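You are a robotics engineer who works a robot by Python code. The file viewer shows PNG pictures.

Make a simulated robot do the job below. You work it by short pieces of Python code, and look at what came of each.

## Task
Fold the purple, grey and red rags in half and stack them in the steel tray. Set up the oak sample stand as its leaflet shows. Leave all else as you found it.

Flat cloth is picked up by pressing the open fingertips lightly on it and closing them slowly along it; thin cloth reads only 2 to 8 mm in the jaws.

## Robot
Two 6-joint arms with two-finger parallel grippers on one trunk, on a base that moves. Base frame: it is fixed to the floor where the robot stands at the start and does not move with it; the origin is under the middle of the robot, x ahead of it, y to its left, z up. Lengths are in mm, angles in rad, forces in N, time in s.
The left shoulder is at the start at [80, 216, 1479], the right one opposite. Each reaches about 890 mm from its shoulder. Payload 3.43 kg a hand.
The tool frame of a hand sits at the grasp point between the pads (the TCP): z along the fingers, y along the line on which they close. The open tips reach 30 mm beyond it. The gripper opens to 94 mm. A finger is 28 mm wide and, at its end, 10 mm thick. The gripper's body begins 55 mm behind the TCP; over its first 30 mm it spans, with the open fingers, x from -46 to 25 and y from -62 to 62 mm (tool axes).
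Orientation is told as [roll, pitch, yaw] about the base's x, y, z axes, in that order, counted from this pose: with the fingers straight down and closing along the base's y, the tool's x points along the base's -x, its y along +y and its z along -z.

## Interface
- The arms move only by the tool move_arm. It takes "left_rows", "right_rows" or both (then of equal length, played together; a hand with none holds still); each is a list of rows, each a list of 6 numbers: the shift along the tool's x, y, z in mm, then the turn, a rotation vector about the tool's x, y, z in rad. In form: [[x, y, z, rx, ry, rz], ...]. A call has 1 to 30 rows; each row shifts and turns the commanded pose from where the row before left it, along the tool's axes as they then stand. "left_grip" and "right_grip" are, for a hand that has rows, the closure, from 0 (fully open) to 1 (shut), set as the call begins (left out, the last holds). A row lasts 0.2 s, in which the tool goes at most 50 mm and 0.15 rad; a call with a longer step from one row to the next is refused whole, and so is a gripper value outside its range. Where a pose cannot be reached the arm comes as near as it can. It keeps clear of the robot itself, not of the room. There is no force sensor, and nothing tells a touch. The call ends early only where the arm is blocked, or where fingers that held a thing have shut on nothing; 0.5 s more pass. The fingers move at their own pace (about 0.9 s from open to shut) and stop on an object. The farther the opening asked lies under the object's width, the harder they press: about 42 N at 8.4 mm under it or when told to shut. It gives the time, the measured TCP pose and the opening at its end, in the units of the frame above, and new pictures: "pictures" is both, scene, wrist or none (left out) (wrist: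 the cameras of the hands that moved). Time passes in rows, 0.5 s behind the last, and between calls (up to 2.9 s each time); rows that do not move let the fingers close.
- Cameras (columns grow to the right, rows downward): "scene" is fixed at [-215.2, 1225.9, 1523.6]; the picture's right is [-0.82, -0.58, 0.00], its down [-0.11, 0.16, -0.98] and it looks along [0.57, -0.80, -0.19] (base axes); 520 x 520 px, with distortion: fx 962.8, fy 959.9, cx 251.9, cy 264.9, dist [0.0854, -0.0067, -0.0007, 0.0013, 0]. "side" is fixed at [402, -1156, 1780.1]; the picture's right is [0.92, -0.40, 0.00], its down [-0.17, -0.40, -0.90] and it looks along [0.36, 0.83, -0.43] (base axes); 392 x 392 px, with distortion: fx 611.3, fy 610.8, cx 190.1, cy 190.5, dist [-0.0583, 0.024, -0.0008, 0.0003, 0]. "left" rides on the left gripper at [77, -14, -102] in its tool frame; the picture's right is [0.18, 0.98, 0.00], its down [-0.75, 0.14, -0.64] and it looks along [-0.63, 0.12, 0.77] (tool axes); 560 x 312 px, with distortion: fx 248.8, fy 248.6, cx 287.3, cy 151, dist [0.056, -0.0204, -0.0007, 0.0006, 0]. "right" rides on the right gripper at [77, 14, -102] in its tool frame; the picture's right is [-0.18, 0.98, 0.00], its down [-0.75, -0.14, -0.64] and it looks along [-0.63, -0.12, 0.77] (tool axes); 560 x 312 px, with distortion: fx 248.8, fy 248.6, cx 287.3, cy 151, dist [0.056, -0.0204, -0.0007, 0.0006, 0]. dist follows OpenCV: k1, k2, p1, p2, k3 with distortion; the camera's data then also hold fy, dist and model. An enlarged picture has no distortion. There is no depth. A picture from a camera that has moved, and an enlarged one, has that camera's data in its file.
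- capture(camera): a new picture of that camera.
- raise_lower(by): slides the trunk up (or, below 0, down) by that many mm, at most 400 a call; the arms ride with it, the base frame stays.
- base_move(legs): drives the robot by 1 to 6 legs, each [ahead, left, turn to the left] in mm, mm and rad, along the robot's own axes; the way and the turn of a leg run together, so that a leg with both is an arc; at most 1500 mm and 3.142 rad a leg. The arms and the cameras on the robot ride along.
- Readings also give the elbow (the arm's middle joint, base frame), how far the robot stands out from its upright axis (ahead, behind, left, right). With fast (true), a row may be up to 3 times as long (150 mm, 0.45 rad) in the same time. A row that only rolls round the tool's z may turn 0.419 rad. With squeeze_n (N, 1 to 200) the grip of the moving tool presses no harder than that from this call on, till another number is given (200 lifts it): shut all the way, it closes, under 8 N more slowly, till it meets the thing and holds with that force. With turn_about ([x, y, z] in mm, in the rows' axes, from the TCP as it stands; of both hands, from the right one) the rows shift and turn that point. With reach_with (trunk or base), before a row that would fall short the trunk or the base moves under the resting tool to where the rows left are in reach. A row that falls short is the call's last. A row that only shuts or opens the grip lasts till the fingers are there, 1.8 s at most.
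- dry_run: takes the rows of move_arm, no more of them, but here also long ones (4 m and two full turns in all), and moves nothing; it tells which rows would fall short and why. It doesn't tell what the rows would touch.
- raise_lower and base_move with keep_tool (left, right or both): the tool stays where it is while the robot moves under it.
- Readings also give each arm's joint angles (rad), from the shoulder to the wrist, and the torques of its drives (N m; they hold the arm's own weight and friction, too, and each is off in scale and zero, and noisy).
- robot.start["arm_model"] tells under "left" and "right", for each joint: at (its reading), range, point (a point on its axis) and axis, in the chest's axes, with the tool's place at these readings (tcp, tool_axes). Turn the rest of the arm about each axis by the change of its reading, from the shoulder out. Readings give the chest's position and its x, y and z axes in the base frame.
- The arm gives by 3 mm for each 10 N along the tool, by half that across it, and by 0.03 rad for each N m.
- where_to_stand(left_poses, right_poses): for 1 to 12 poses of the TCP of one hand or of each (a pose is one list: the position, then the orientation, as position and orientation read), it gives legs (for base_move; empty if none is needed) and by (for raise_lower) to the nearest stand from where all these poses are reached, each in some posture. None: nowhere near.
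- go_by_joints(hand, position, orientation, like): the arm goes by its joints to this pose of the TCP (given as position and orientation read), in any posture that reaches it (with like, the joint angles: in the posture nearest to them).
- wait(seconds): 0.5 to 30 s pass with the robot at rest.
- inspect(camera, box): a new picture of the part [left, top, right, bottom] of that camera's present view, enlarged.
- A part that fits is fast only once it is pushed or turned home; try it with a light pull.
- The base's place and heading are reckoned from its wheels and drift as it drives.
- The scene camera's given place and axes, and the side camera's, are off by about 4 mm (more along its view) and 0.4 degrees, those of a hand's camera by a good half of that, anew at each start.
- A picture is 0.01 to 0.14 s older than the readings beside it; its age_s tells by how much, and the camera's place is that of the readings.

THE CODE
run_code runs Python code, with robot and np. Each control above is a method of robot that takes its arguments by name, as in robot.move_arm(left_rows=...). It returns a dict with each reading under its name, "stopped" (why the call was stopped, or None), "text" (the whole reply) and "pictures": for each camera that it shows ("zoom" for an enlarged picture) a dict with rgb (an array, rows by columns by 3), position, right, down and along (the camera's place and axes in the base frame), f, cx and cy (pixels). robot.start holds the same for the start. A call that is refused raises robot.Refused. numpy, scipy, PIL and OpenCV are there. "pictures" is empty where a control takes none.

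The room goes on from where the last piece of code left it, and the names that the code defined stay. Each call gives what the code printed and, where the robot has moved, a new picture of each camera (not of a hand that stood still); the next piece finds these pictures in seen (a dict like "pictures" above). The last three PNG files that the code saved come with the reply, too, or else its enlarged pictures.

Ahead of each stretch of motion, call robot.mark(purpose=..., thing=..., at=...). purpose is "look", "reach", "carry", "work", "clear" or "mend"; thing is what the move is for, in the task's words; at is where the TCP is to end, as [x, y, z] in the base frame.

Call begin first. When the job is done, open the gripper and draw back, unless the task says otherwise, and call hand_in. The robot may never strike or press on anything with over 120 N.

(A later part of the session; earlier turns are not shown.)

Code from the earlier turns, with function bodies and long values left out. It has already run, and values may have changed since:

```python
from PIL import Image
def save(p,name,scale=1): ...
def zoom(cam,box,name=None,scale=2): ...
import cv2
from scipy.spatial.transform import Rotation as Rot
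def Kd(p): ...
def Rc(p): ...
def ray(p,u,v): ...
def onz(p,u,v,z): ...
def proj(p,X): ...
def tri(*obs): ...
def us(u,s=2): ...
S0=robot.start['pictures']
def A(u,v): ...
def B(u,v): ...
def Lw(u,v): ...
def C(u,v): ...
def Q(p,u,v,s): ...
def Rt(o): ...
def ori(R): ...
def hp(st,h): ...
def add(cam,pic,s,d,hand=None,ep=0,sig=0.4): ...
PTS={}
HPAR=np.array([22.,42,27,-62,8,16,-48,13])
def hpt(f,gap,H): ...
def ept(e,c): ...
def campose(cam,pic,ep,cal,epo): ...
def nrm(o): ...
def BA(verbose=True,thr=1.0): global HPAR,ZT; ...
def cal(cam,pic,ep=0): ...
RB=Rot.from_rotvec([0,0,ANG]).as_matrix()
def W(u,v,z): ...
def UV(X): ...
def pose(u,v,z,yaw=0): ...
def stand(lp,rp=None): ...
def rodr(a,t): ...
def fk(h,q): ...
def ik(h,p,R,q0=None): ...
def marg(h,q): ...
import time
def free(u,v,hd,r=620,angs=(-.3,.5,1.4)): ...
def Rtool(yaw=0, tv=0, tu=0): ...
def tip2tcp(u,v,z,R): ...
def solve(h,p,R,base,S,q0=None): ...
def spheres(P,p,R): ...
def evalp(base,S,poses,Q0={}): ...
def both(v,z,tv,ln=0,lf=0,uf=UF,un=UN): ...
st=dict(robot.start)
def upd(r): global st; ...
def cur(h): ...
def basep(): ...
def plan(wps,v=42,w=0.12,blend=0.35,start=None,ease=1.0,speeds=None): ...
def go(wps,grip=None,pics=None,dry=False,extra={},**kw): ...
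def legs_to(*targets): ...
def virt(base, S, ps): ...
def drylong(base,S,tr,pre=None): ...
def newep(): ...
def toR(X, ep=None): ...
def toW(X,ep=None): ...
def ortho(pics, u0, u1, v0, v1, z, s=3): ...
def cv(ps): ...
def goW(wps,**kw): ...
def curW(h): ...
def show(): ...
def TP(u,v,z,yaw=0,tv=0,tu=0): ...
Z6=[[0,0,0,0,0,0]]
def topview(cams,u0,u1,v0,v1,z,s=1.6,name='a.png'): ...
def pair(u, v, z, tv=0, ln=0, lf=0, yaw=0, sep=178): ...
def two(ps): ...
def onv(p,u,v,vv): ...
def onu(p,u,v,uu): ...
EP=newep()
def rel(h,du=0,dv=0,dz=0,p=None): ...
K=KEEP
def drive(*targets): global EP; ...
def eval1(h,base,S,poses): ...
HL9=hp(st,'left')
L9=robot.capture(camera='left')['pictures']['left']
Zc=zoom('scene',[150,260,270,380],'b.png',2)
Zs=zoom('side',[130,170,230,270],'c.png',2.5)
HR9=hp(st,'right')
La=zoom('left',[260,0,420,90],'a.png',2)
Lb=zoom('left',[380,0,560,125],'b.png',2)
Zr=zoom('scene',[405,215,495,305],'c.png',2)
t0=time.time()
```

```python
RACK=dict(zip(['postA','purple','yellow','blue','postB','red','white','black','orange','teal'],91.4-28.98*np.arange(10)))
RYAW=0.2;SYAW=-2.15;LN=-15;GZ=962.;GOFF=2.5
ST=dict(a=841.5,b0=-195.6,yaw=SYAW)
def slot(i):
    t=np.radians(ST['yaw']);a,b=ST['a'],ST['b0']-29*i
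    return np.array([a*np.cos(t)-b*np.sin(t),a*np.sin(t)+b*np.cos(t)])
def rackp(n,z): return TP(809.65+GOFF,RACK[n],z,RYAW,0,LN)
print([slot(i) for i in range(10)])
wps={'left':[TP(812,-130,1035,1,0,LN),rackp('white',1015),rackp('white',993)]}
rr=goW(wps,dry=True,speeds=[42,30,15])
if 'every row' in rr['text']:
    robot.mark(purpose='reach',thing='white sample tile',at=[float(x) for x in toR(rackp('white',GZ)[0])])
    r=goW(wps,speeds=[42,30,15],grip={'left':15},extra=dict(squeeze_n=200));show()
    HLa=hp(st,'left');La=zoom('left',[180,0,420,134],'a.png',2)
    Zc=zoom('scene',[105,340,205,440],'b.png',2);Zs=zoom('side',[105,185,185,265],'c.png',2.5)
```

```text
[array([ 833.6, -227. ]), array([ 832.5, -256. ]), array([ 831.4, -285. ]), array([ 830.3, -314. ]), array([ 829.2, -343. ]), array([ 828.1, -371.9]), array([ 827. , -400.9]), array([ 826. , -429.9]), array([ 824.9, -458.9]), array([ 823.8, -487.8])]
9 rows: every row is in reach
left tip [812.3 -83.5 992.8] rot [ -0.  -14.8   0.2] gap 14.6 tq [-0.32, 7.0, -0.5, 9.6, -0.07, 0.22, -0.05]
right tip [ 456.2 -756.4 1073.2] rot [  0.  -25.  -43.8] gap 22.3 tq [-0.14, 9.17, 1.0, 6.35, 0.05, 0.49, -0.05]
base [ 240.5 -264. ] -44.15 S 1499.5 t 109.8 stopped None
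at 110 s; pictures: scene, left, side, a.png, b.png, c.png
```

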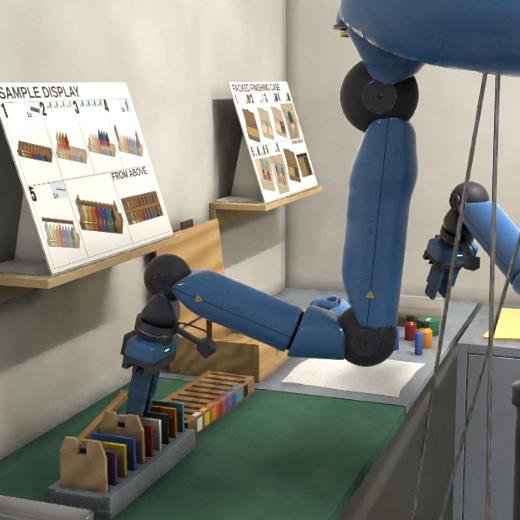

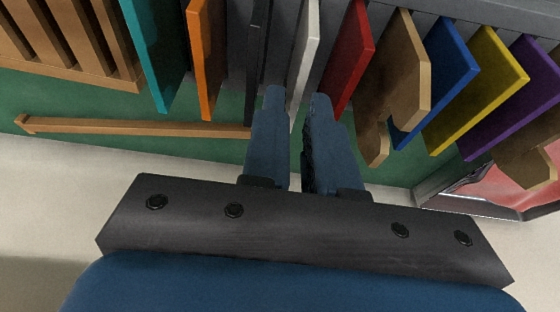

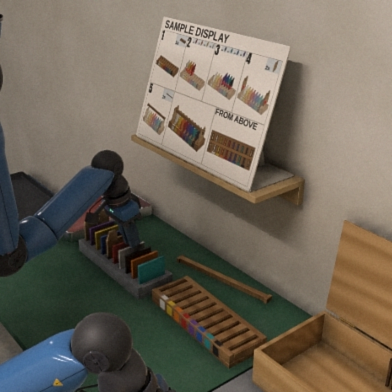

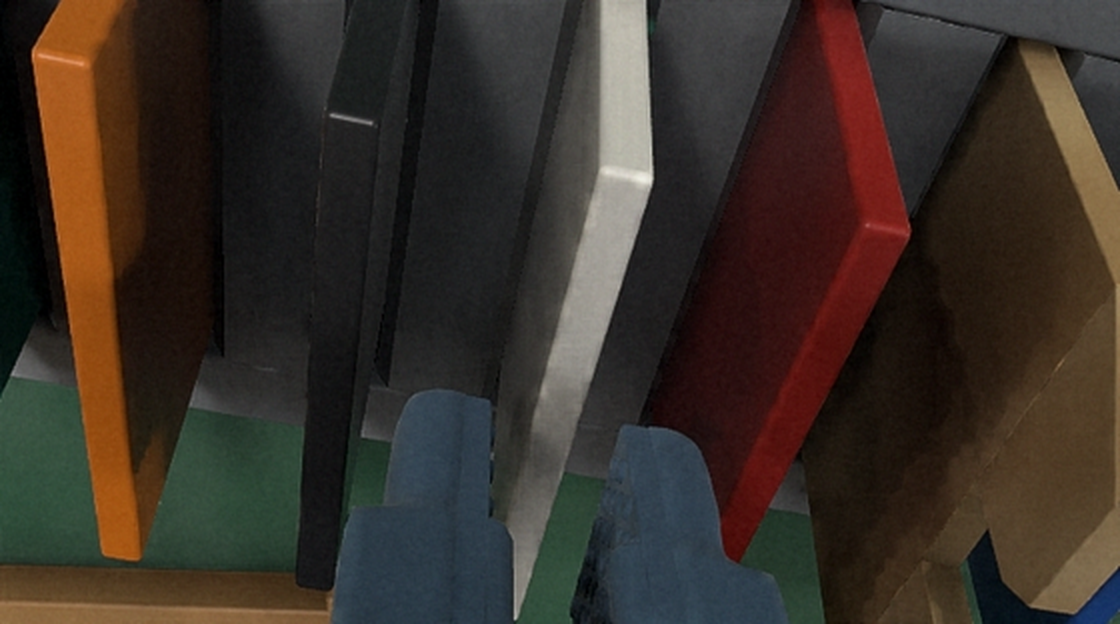

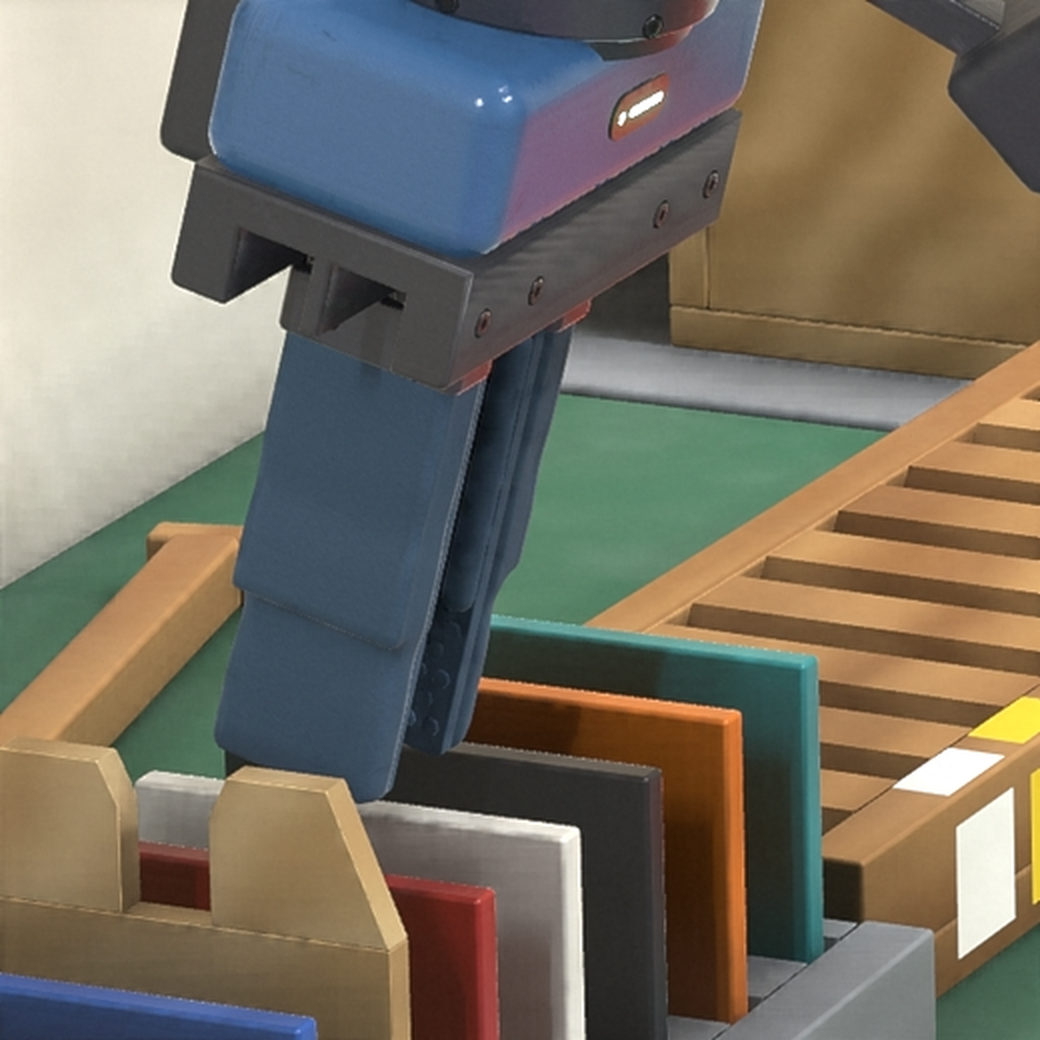

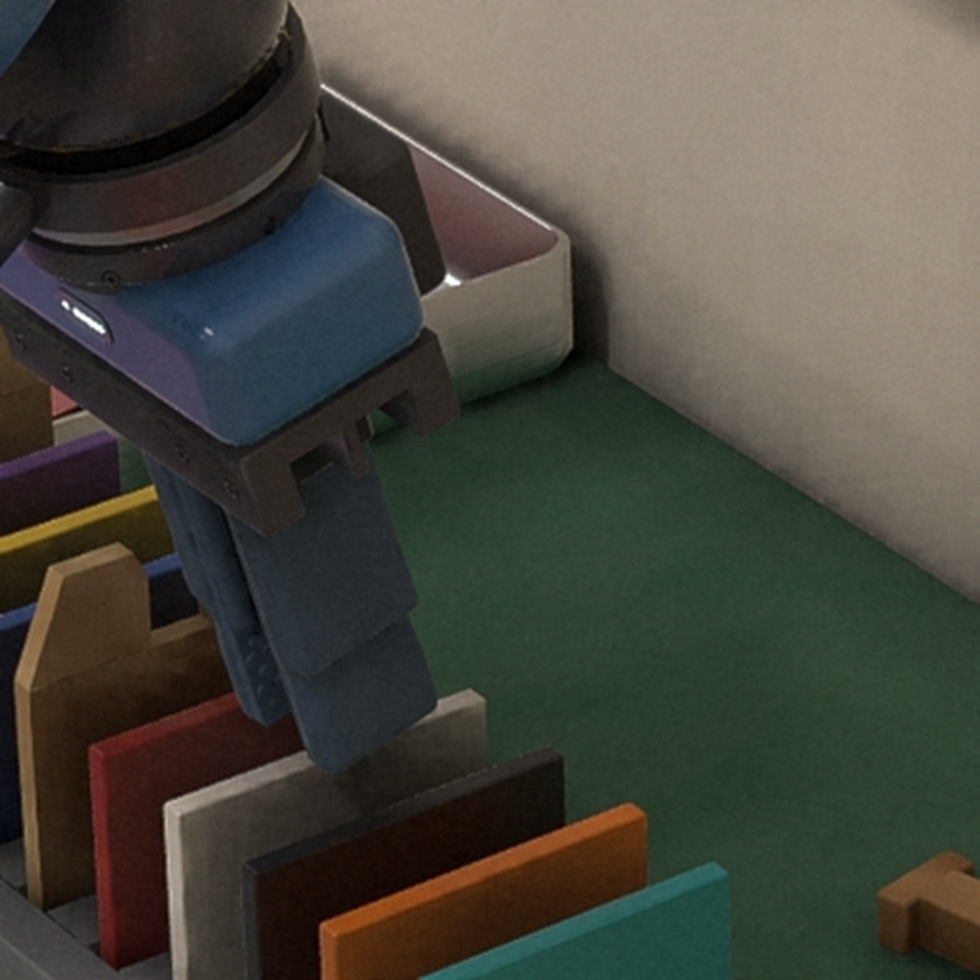

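```python
def overlay(cam,pic,segs,name,s=2,pts=[]):
    p=cal(cam,pic,EP);im=np.array(Image.fromarray(pic['rgb']).resize((int(pic['rgb'].shape[1]*s),int(pic['rgb'].shape[0]*s)),Image.LANCZOS))
    f=lambda X:(proj(p,X)+.5)*s-.5
    for a,b in segs:
        q=f(np.linspace(a,b,6));cv2.polylines(im,[np.round(q*16).astype(np.int32)],False,(0,255,0),1,cv2.LINE_AA,4)
    for X in pts:
        q=f(X)[0];cv2.circle(im,tuple(np.round(q*16).astype(int)),48,(255,255,0),1,cv2.LINE_AA,4)
    Image.fromarray(im).save(name)
def rect(c,yaw,l,w,z):
    R=rodr([0,0,1],np.radians(yaw));P=[RB@(np.r_[c,z]+R@np.array([sx*l/2,sy*w/2,0])) for sx,sy in[(-1,-1),(-1,1),(1,1),(1,-1)]]
    return [(P[i],P[(i+1)%4]) for i in range(4)]
def handpts(h='left'):
    p,R=curW(h);g=st[h+'_finger_gap'];return [p+R@hpt(f,g,HPAR) for f in['b+1','b+2','b-1','b-2','t++','t+-','t-+','t--']]
segs=sum([rect((809.65,RACK[n]),RYAW,75.6,5.8,983.3) for n in['orange','black','white','red']],[])
overlay('left',La,segs,'a.png',2,handpts());overlay('scene',Zc,segs,'b.png',2,handpts());overlay('side',Zs,segs,'c.png',2.5,handpts())
```

```text
at 110 s; pictures: a.png, b.png, c.png
```

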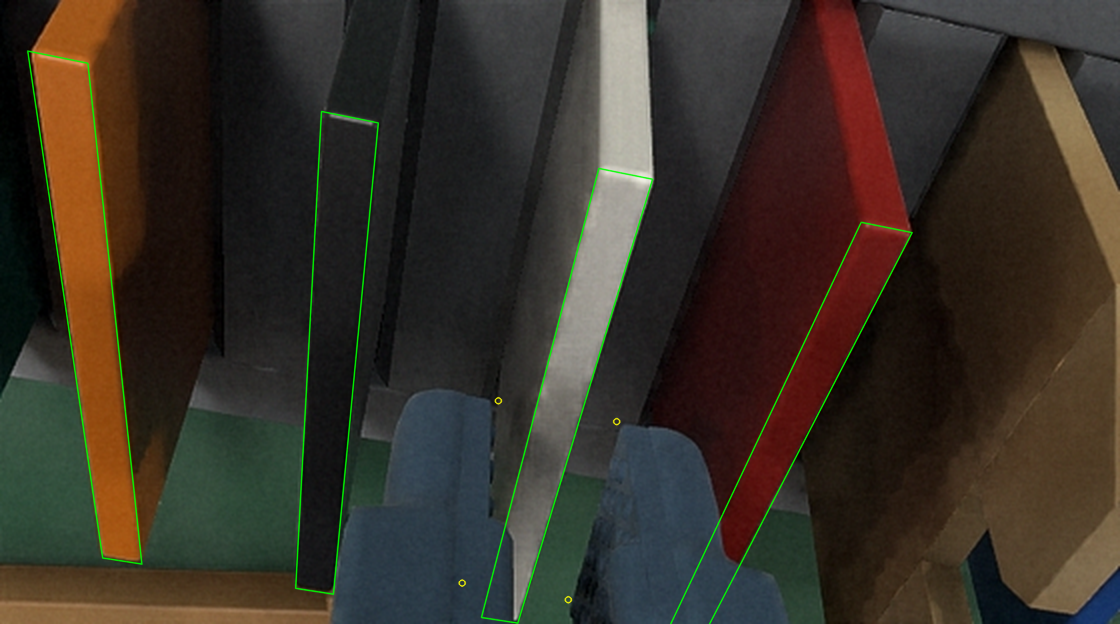

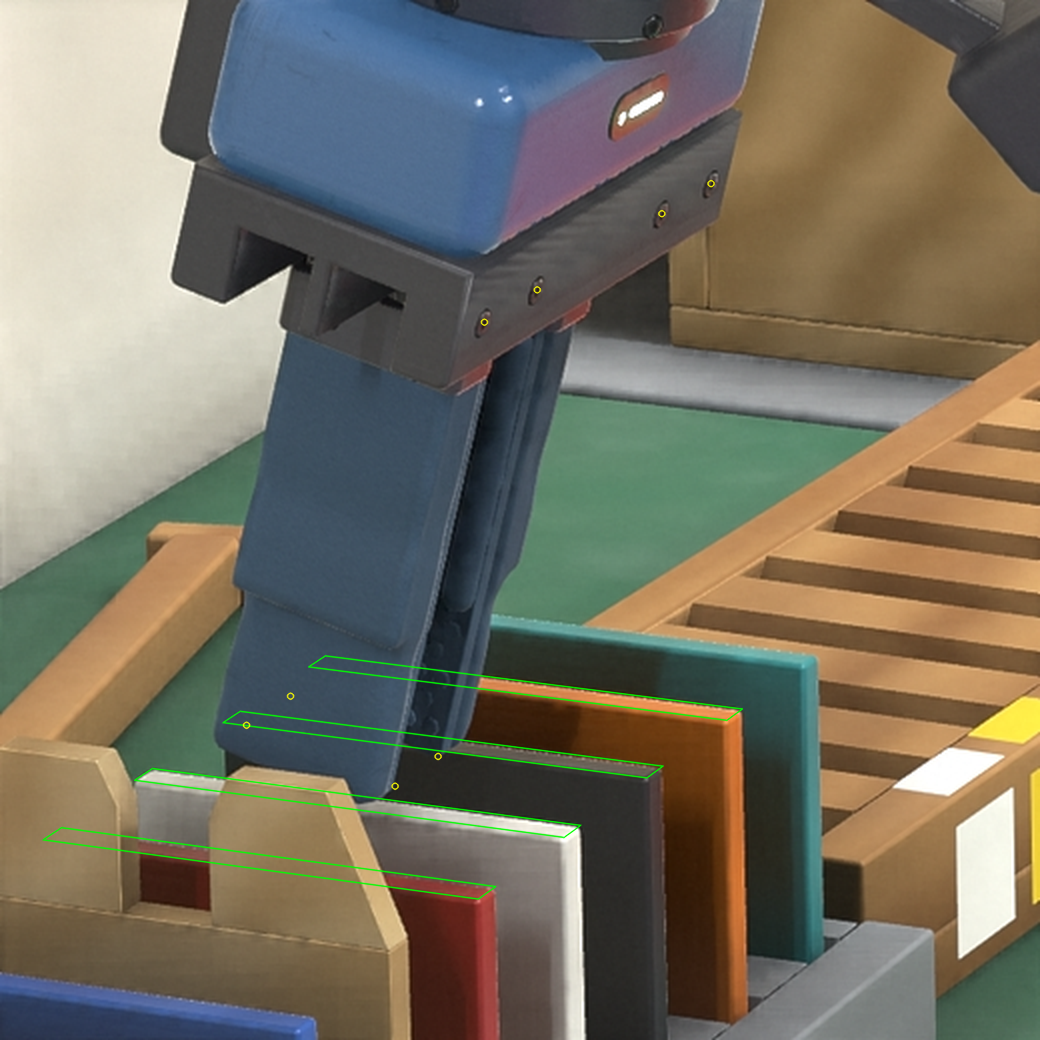

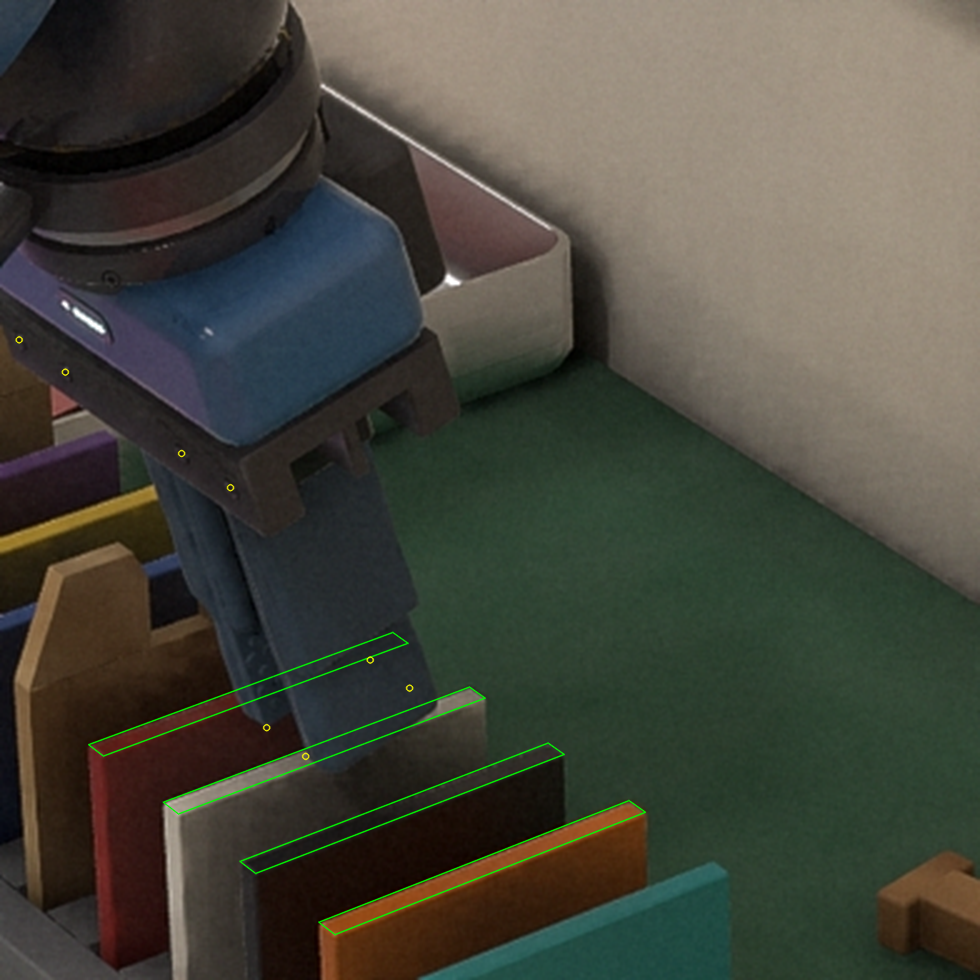

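```python
G={}
def tipW(h='left'):
    p,R=curW(h);return UV(p+30*R[:,2]),R
def close_on(n,ztop=983.3,uc=809.65):
    upd(robot.move_arm(left_rows=Z6,left_grip=1))
    p,R=curW('left');Ro=RB@rodr([0,0,1],np.radians(RYAW))
    # the part's frame: origin at the middle of its lower edge; it lies in the jaws' mid plane
    o=W(uc,RACK[n],909.);t=R.T@(o-p);t[1]=0
    ex=R.T@Ro[:,0];ex[1]=0;ex/=np.linalg.norm(ex);ey=np.array([0,1.,0]);Rl=np.array([ex,ey,np.cross(ex,ey)]).T
    G.update(t=t,R=Rl,n=n);print(n,'gap',st['left_finger_gap'],'tip',tipW()[0],'tq',st['left_joint torques'])
def hold(u,v,z,yaw):
    Ro=RB@rodr([0,0,1],np.radians(yaw));R=Ro@G['R'].T;return (W(u,v,z)-R@G['t'],R)
def part():
    p,R=curW('left');return UV(p+R@G['t']),np.degrees(Rot.from_matrix(RB.T@R@G['R']).as_euler('xyz'))
def carry(n,i,zc,zh=936.5,**kw):
    s=slot(i);o=part()[0];v0=o[1]
    w=[hold(o[0],v0,940,RYAW),hold(o[0],v0,zc-6,RYAW),hold(o[0]+2,v0-14,zc+3,0),hold(s[0],s[1]+12,zc+1,ST['yaw']),hold(*s,zc-12,ST['yaw']),hold(*s,zh+8,ST['yaw']),hold(*s,zh,ST['yaw'])]
    robot.mark(purpose='carry',thing=NAME(n),at=[float(x) for x in toR(hold(*s,909,ST['yaw'])[0])])
    sp=[18,32,30,44,30,30,9]
    rr=goW({'left':w},dry=True,speeds=sp)
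    if 'every row' not in rr['text']: raise Exception('reach')
    goW({'left':w},speeds=sp);o,e=part();print('part',o,e,'want',s,'gap',st['left_finger_gap'])
NAME=lambda n:'oak end post' if n[:4]=='post' else n+' sample tile'
r=goW({'left':[rackp('white',GZ)]},v=16);close_on('white');print(part())
carry('white',1,998);show()
def check(i,boxs=None):
    s=slot(i);o,e=part();segs=rect(s,ST['yaw'],77.2,12.3,933)+rect(o[:2],e[2],75.6,5.8,o[2])
    L=zoom('left',[170,0,390,123]);overlay('left',L,segs,'a.png',2)
    for c,nm,sc in(('scene','b.png',2),('side','c.png',2.5)):
        q=proj(cal(c,S0[c]),W(*s,950))[0];h=45 if c=='scene' else 33
        overlay(c,zoom(c,[int(q[0]-h),int(q[1]-h),int(q[0]+h),int(q[1]+h)]),segs,nm,sc)
check(1)
```

```text
white gap 5.0 tip [811.8 -83.1 962.7] tq [-0.11, 6.17, -0.49, 9.45, 0.05, 0.19, -0.08]
(array([809.7, -83. , 909. ]), array([ 0.2, -0. ,  0.2]))
12 rows: every row is in reach
part [ 832.7 -255.6  936.7] [-0.1  0.2 -2.1] want [ 832.5 -256. ] gap 5.0
left tip [ 835.1 -255.6  990.3] rot [ -0.1 -15.2  -2.1] gap 5.0 tq [-0.01, 8.68, -0.47, 9.65, -0.13, 0.15, -0.07]
right tip [ 456.3 -756.4 1073.1] rot [  0.  -25.  -43.8] gap 22.3 tq [-0.04, 9.25, 1.07, 6.57, 0.02, 0.47, -0.08]
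base [ 240.6 -263.9] -44.15 S 1499.5 t 115.0 stopped None
at 115 s; pictures: scene, left, side, a.png, b.png, c.png
```

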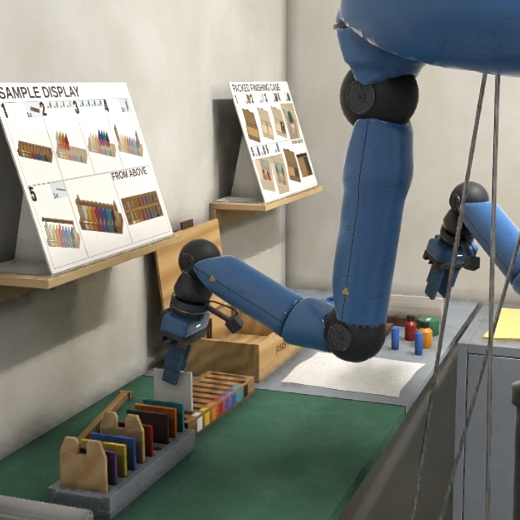

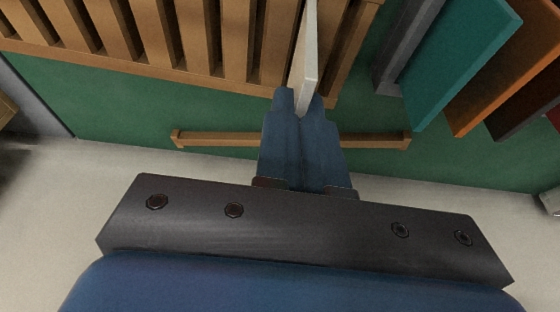

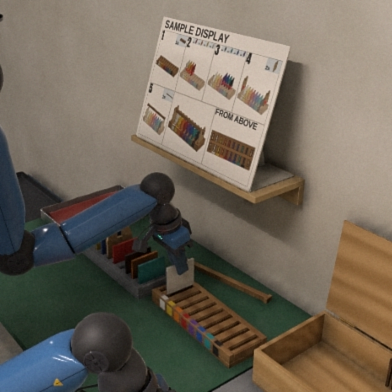

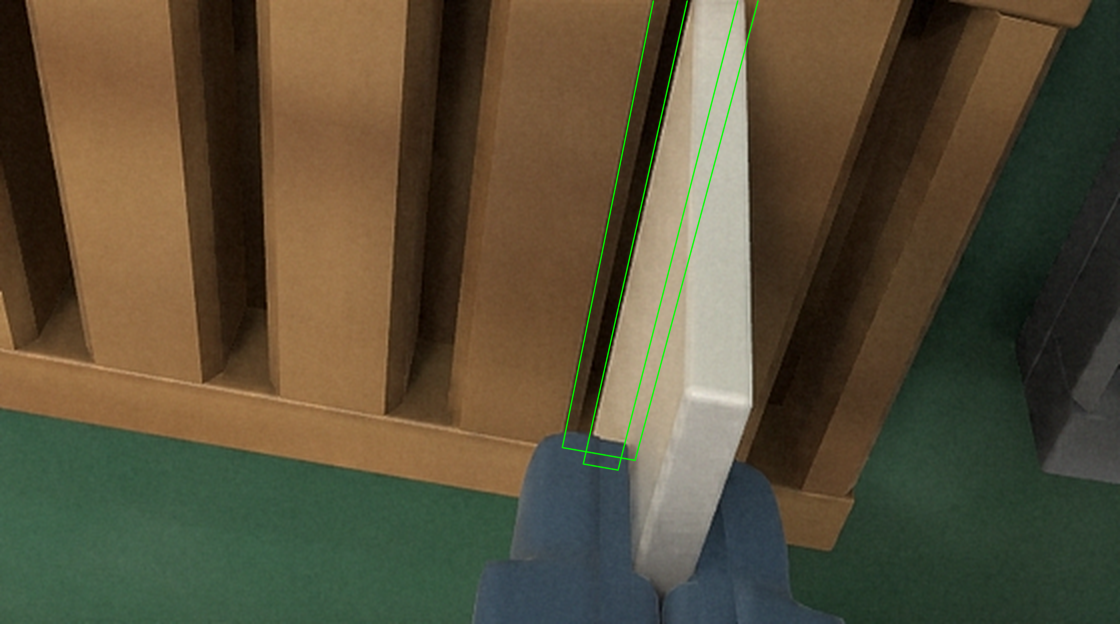

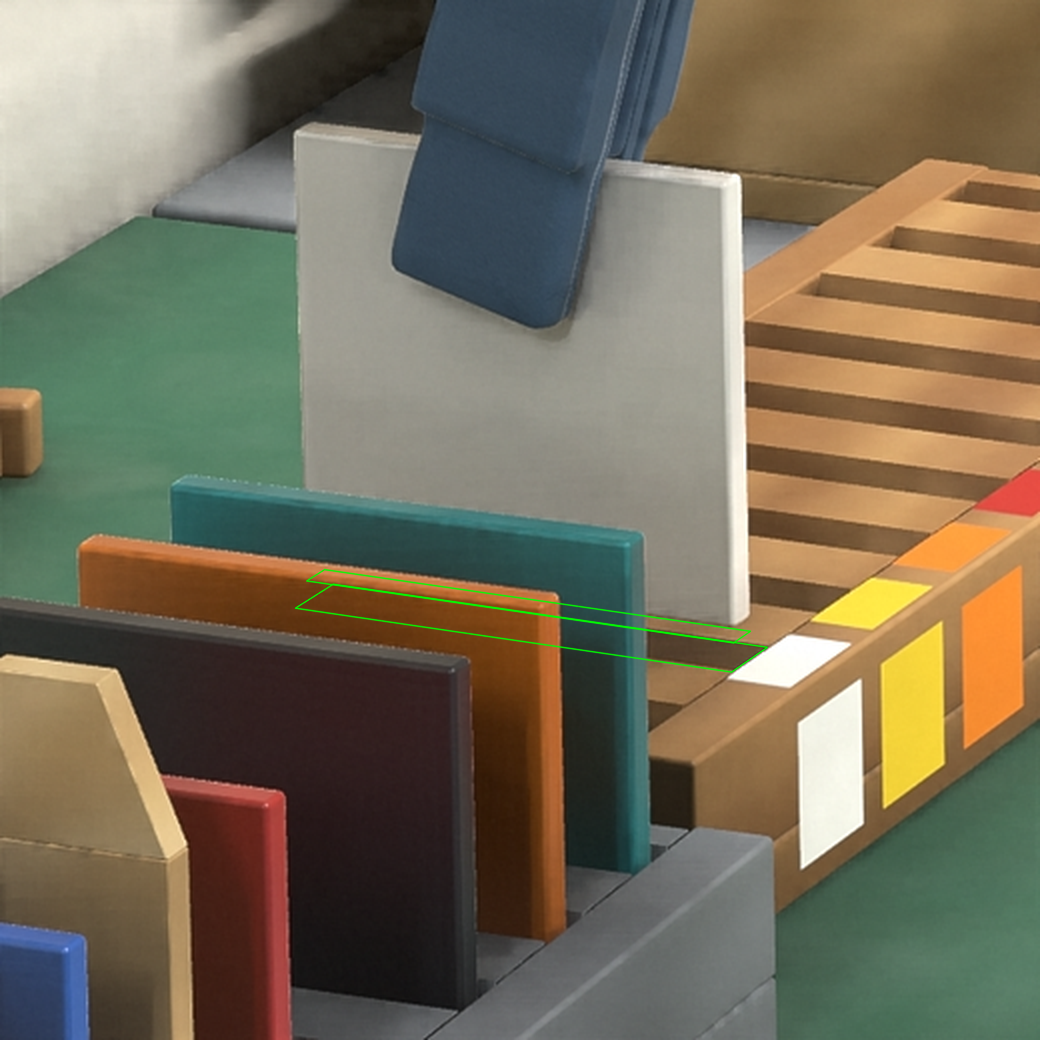

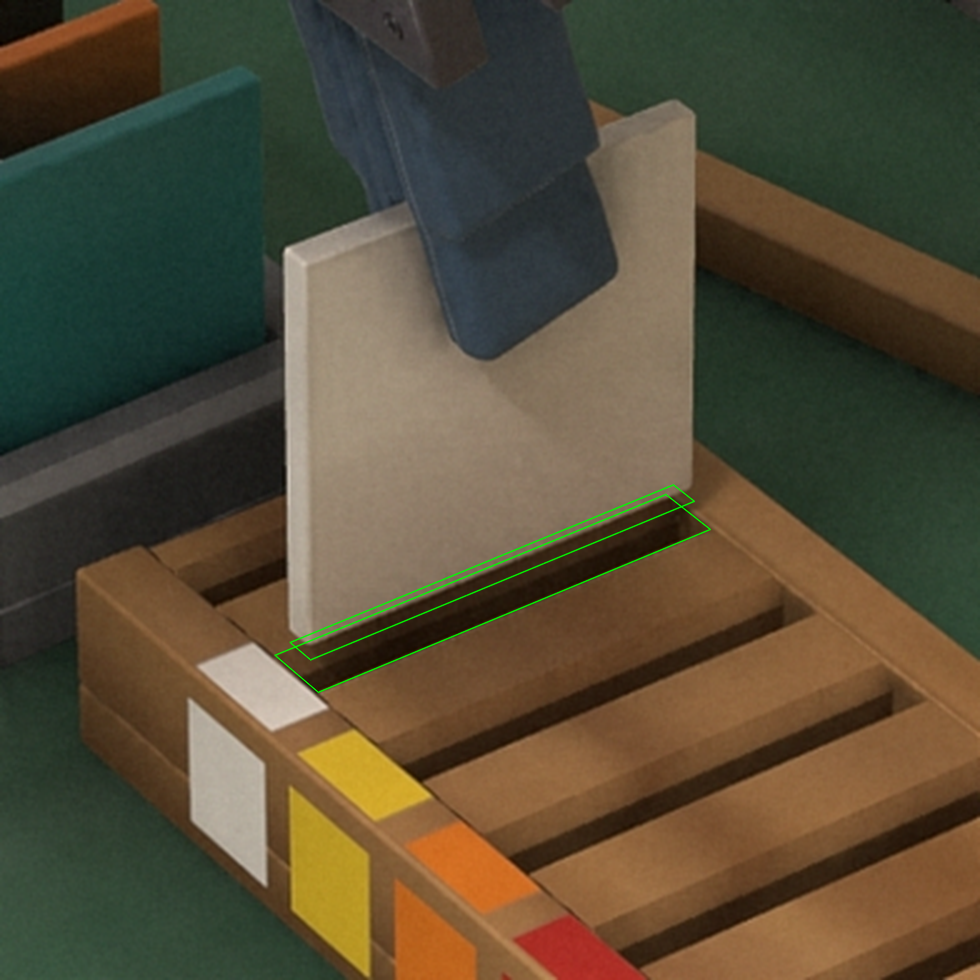

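```python
def insert(i,zs=(925,907.5)):
    s=slot(i)
    for z in zs:
        goW({'left':[hold(*s,z,ST['yaw'])]},v=8);o,e=part();print('  to',z,'->',o,e,'tq',st['left_joint torques'])
        if o[2]>max(z,909)+2: print('  held up');return False
    return True
ok=insert(1)
def look(i,z=950):
    s=slot(i)
    for c,nm,sc in(('scene','b.png',2),('side','c.png',2.5)):
        q=proj(cal(c,S0[c]),W(*s,z))[0];h=50 if c=='scene' else 40
        zoom(c,[int(q[0]-h),int(q[1]-h),int(q[0]+h),int(q[1]+h)],nm,sc*.8)
look(1)
```

```text
to 925 -> [ 831.9 -255.8  925.3] [-0.2  0.2 -2.2] tq [-0.1, 7.69, -0.45, 9.42, -0.41, 0.13, -0.02]
  to 907.5 -> [ 833.3 -255.8  909.2] [ 0.1 -0.2 -2.2] tq [-0.25, 6.92, -0.51, 7.73, 0.02, 0.12, -0.09]
at 117 s; pictures: scene, left, side, b.png, c.png
```

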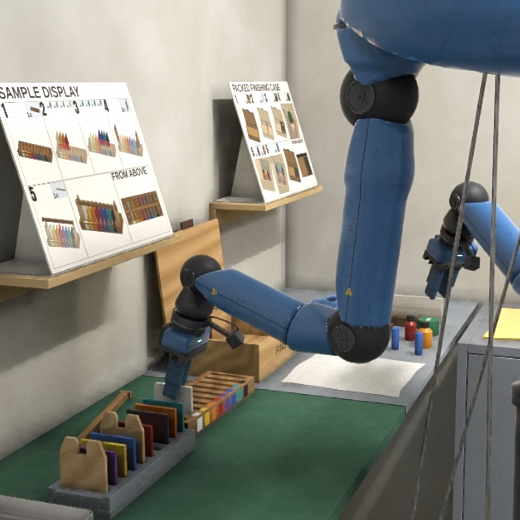

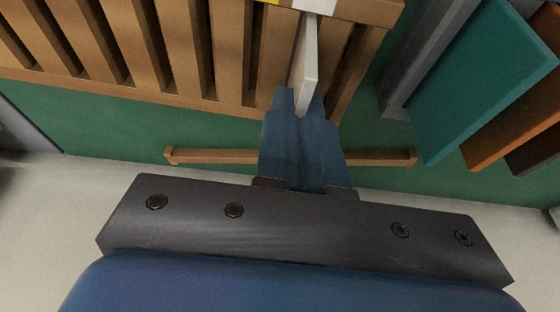

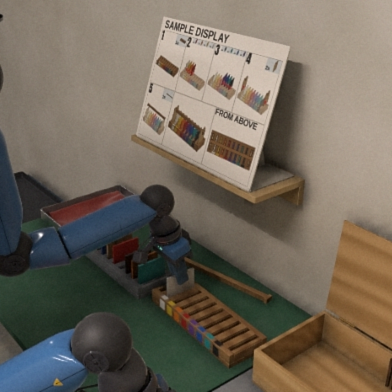

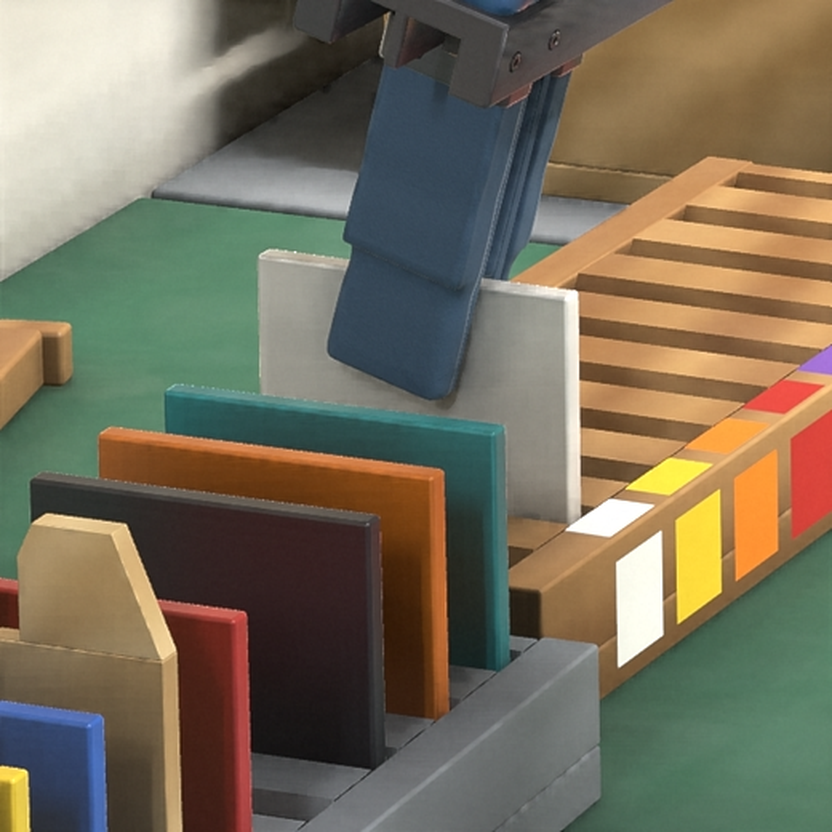

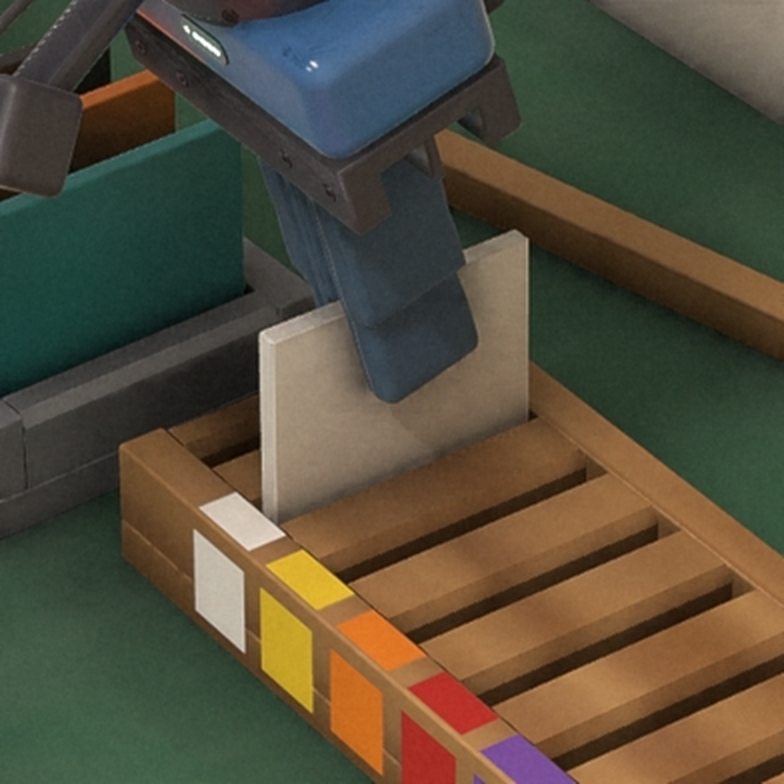

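```python
def release(gap=15):
    robot.mark(purpose='clear',thing=NAME(G['n']),at=[float(x) for x in cur('left')[0]+[0,0,45]])
    upd(robot.move_arm(left_rows=Z6,left_grip=1-gap/94))
def fetch(n,zc,gz=GZ,ztop=983.3):
    t,R=tipW();y=ST['yaw'];u0,v0=t[:2]
    w=[TP(u0,v0,t[2]+26,y,0,LN),TP(u0,v0+3,zc-4,y,0,LN),TP(u0-1,v0+18,zc+2,y,0,LN),TP(813,RACK[n]-14,zc+2,RYAW,0,LN),rackp(n,max(zc-10,ztop+18)),rackp(n,ztop+8),rackp(n,gz)]
    robot.mark(purpose='reach',thing=NAME(n),at=[float(x) for x in toR(w[-1][0])])
    sp=[22,32,30,44,26,16,14]
    rr=goW({'left':w},dry=True,speeds=sp)
    if 'every row' not in rr['text']: raise Exception('reach')
    goW({'left':w},speeds=sp);t=tipW()[0];print('at',t,'want',809.65+GOFF,round(RACK[n],1),gz,st['stopped'])
    if abs(t[1]-RACK[n])>2.5 or t[2]>gz+2.5: raise Exception('off')
release();fetch('yellow',1026);close_on('yellow');carry('yellow',2,1022);check(2)
```

```text
15 rows: every row is in reach
at [811.8  32.8 962.3] want 812.15 33.4 962.0 None
yellow gap 5.0 tip [811.4  32.7 962.6] tq [0.24, 8.69, -0.46, 9.66, 0.15, 0.09, -0.1]
16 rows: every row is in reach
part [ 832.5 -284.7  936.4] [ 0.1 -0.1 -1.9] want [ 831.4 -285. ] gap 5.0
at 126 s; pictures: scene, left, side, a.png, b.png, c.png
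```

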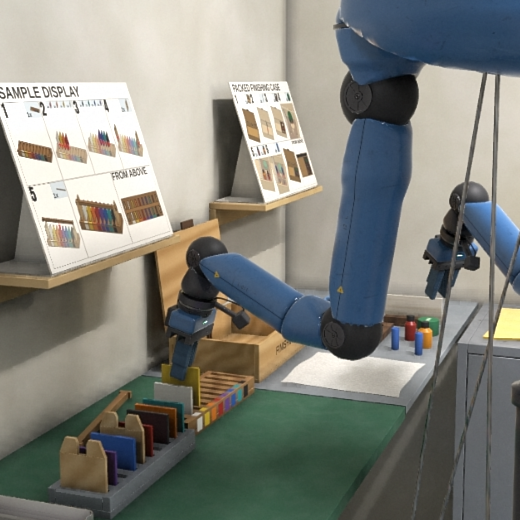

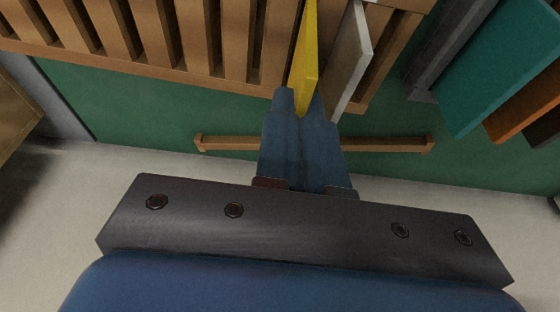

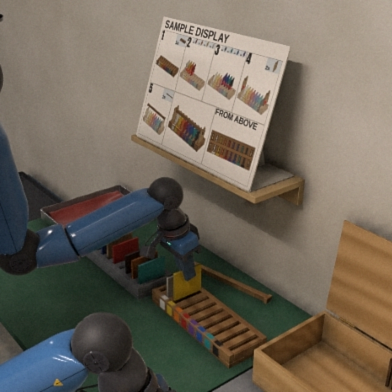

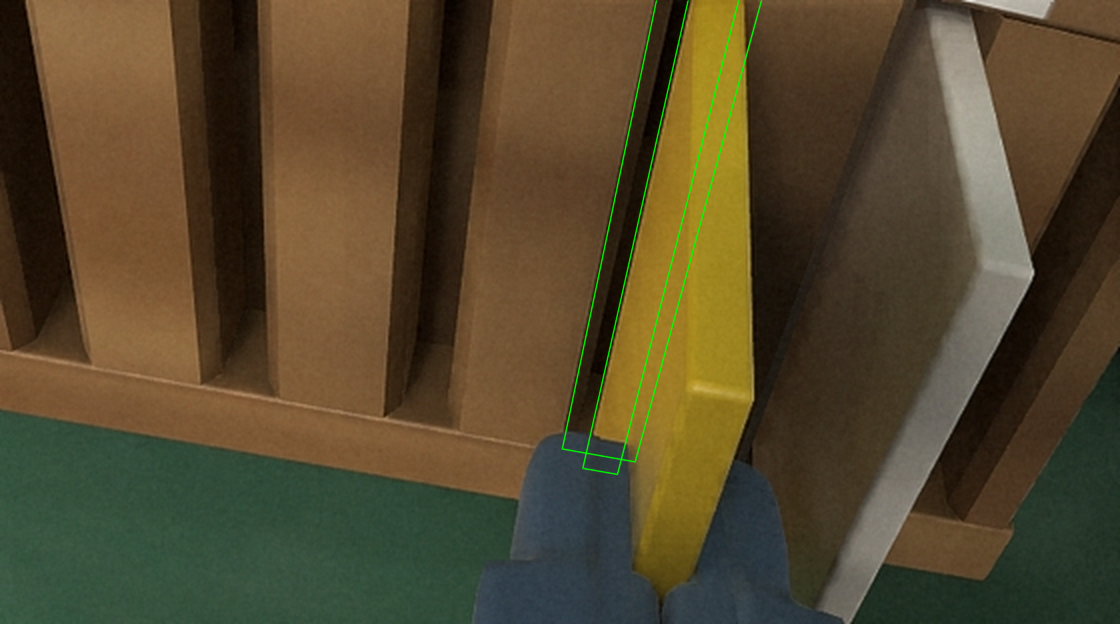

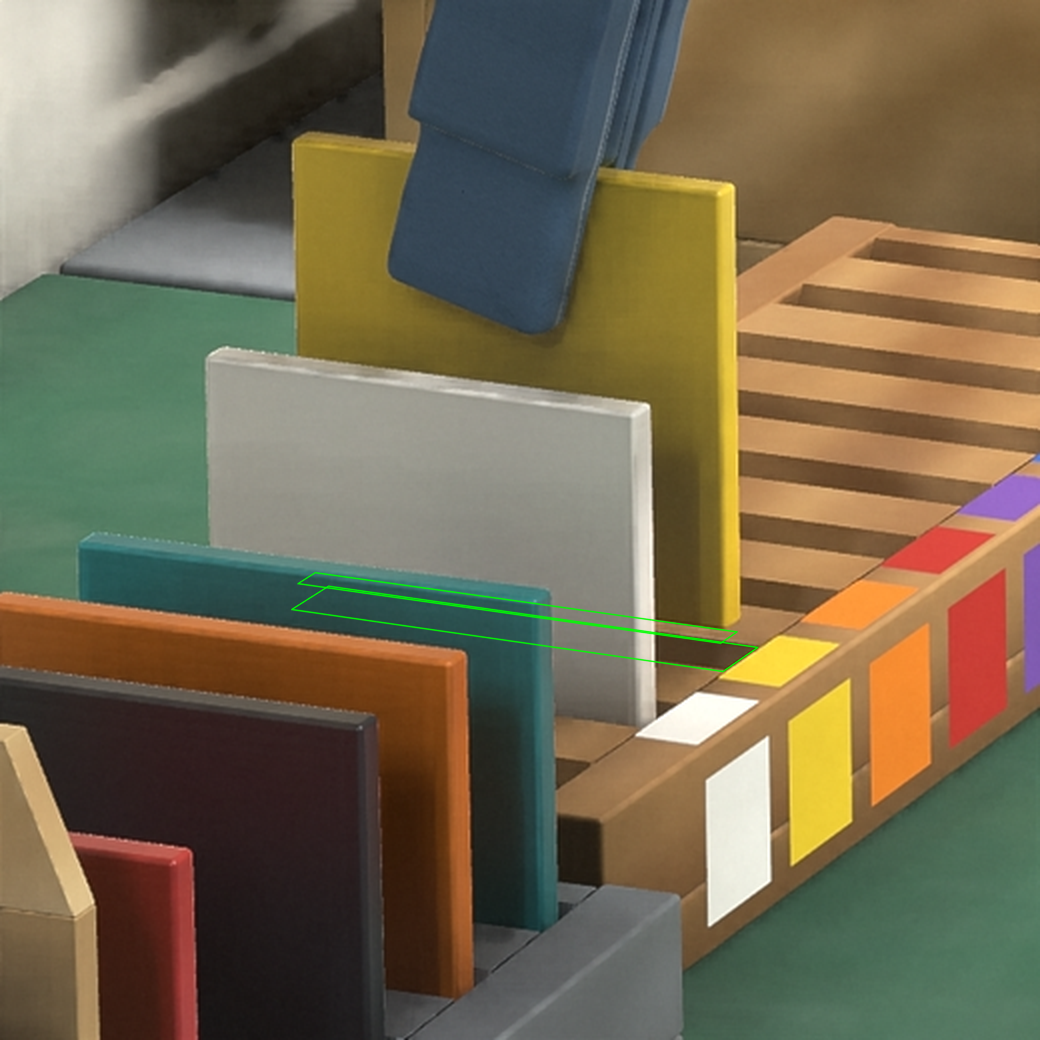

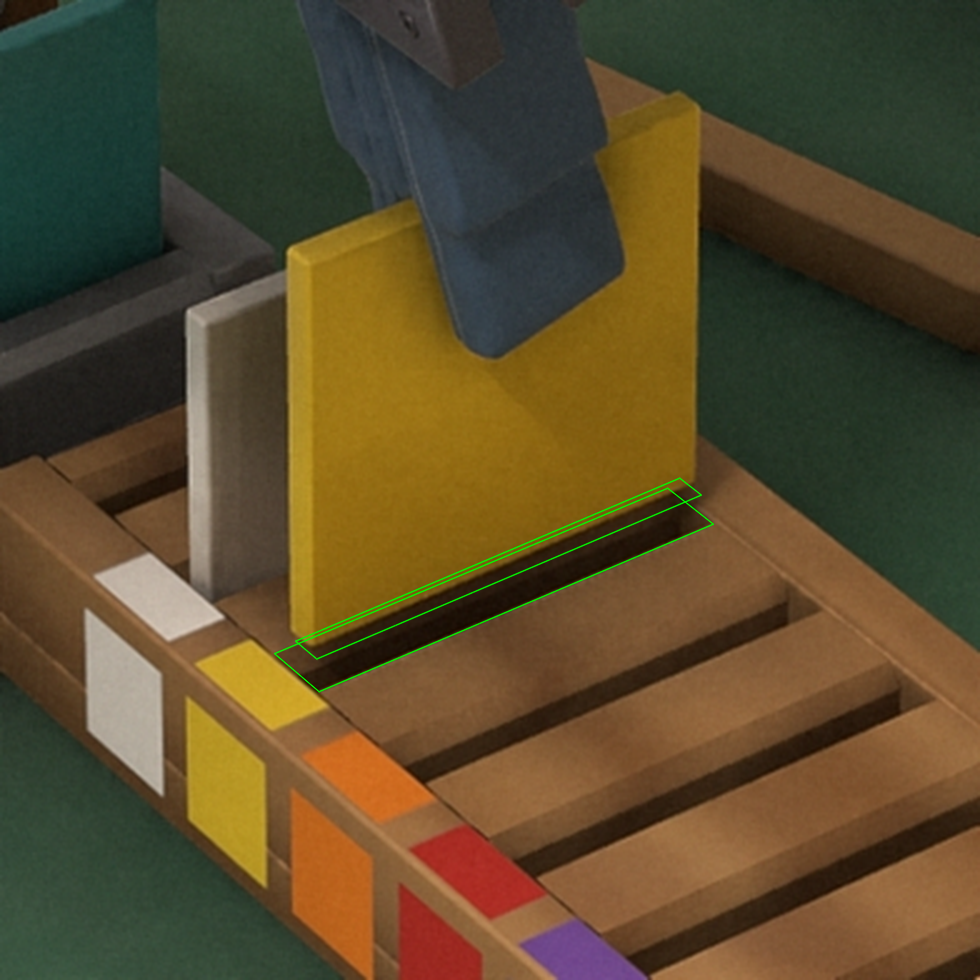

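```python
if insert(2):
    release();fetch('orange',1002);close_on('orange');carry('orange',3,996)
    if insert(3):
        release();fetch('red',1002);close_on('red');carry('red',4,996);check(4)
```

```text
to 925 -> [ 831.6 -285.   924.8] [ 0.1 -0.1 -2.4] tq [0.2, 8.05, -0.52, 9.95, -0.08, 0.26, -0.1]
  to 907.5 -> [ 831.5 -285.1  909. ] [-0.1 -0.1 -2. ] tq [-1.06, 5.98, -0.42, 7.44, 0.37, -0.31, -0.05]
9 rows: every row is in reach
at [ 812.6 -141.2  961.3] want 812.15 -140.4 962.0 None
orange gap 5.0 tip [ 812.6 -141.2  962.6] tq [-0.33, 5.62, -0.55, 9.27, -0.02, 0.26, -0.04]
11 rows: every row is in reach
part [ 829.8 -314.2  935.7] [-0.4  0.1 -2. ] want [ 830.3 -314. ] gap 5.0
  to 925 -> [ 830.5 -313.9  924.8] [ 0.1 -0.2 -2.1] tq [0.92, 8.34, -0.51, 9.68, -0.35, 0.12, -0.08]
  to 907.5 -> [ 830.6 -313.8  909. ] [ 0.3 -0.1 -2.2] tq [-0.04, 7.1, -0.48, 8.47, -0.09, 0.08, 0.0]
12 rows: every row is in reach
at [812.3 -53.1 962.1] want 812.15 -53.5 962.0 None
red gap 5.0 tip [812.4 -53.5 962.6] tq [-0.1, 7.02, -0.5, 8.93, -0.14, 0.05, -0.05]
14 rows: every row is in reach
part [ 830.4 -343.3  936.1] [-0.3 -0.1 -1.8] want [ 829.2 -343. ] gap 5.0
at 145 s; pictures: scene, left, side, a.png, b.png, c.png
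```

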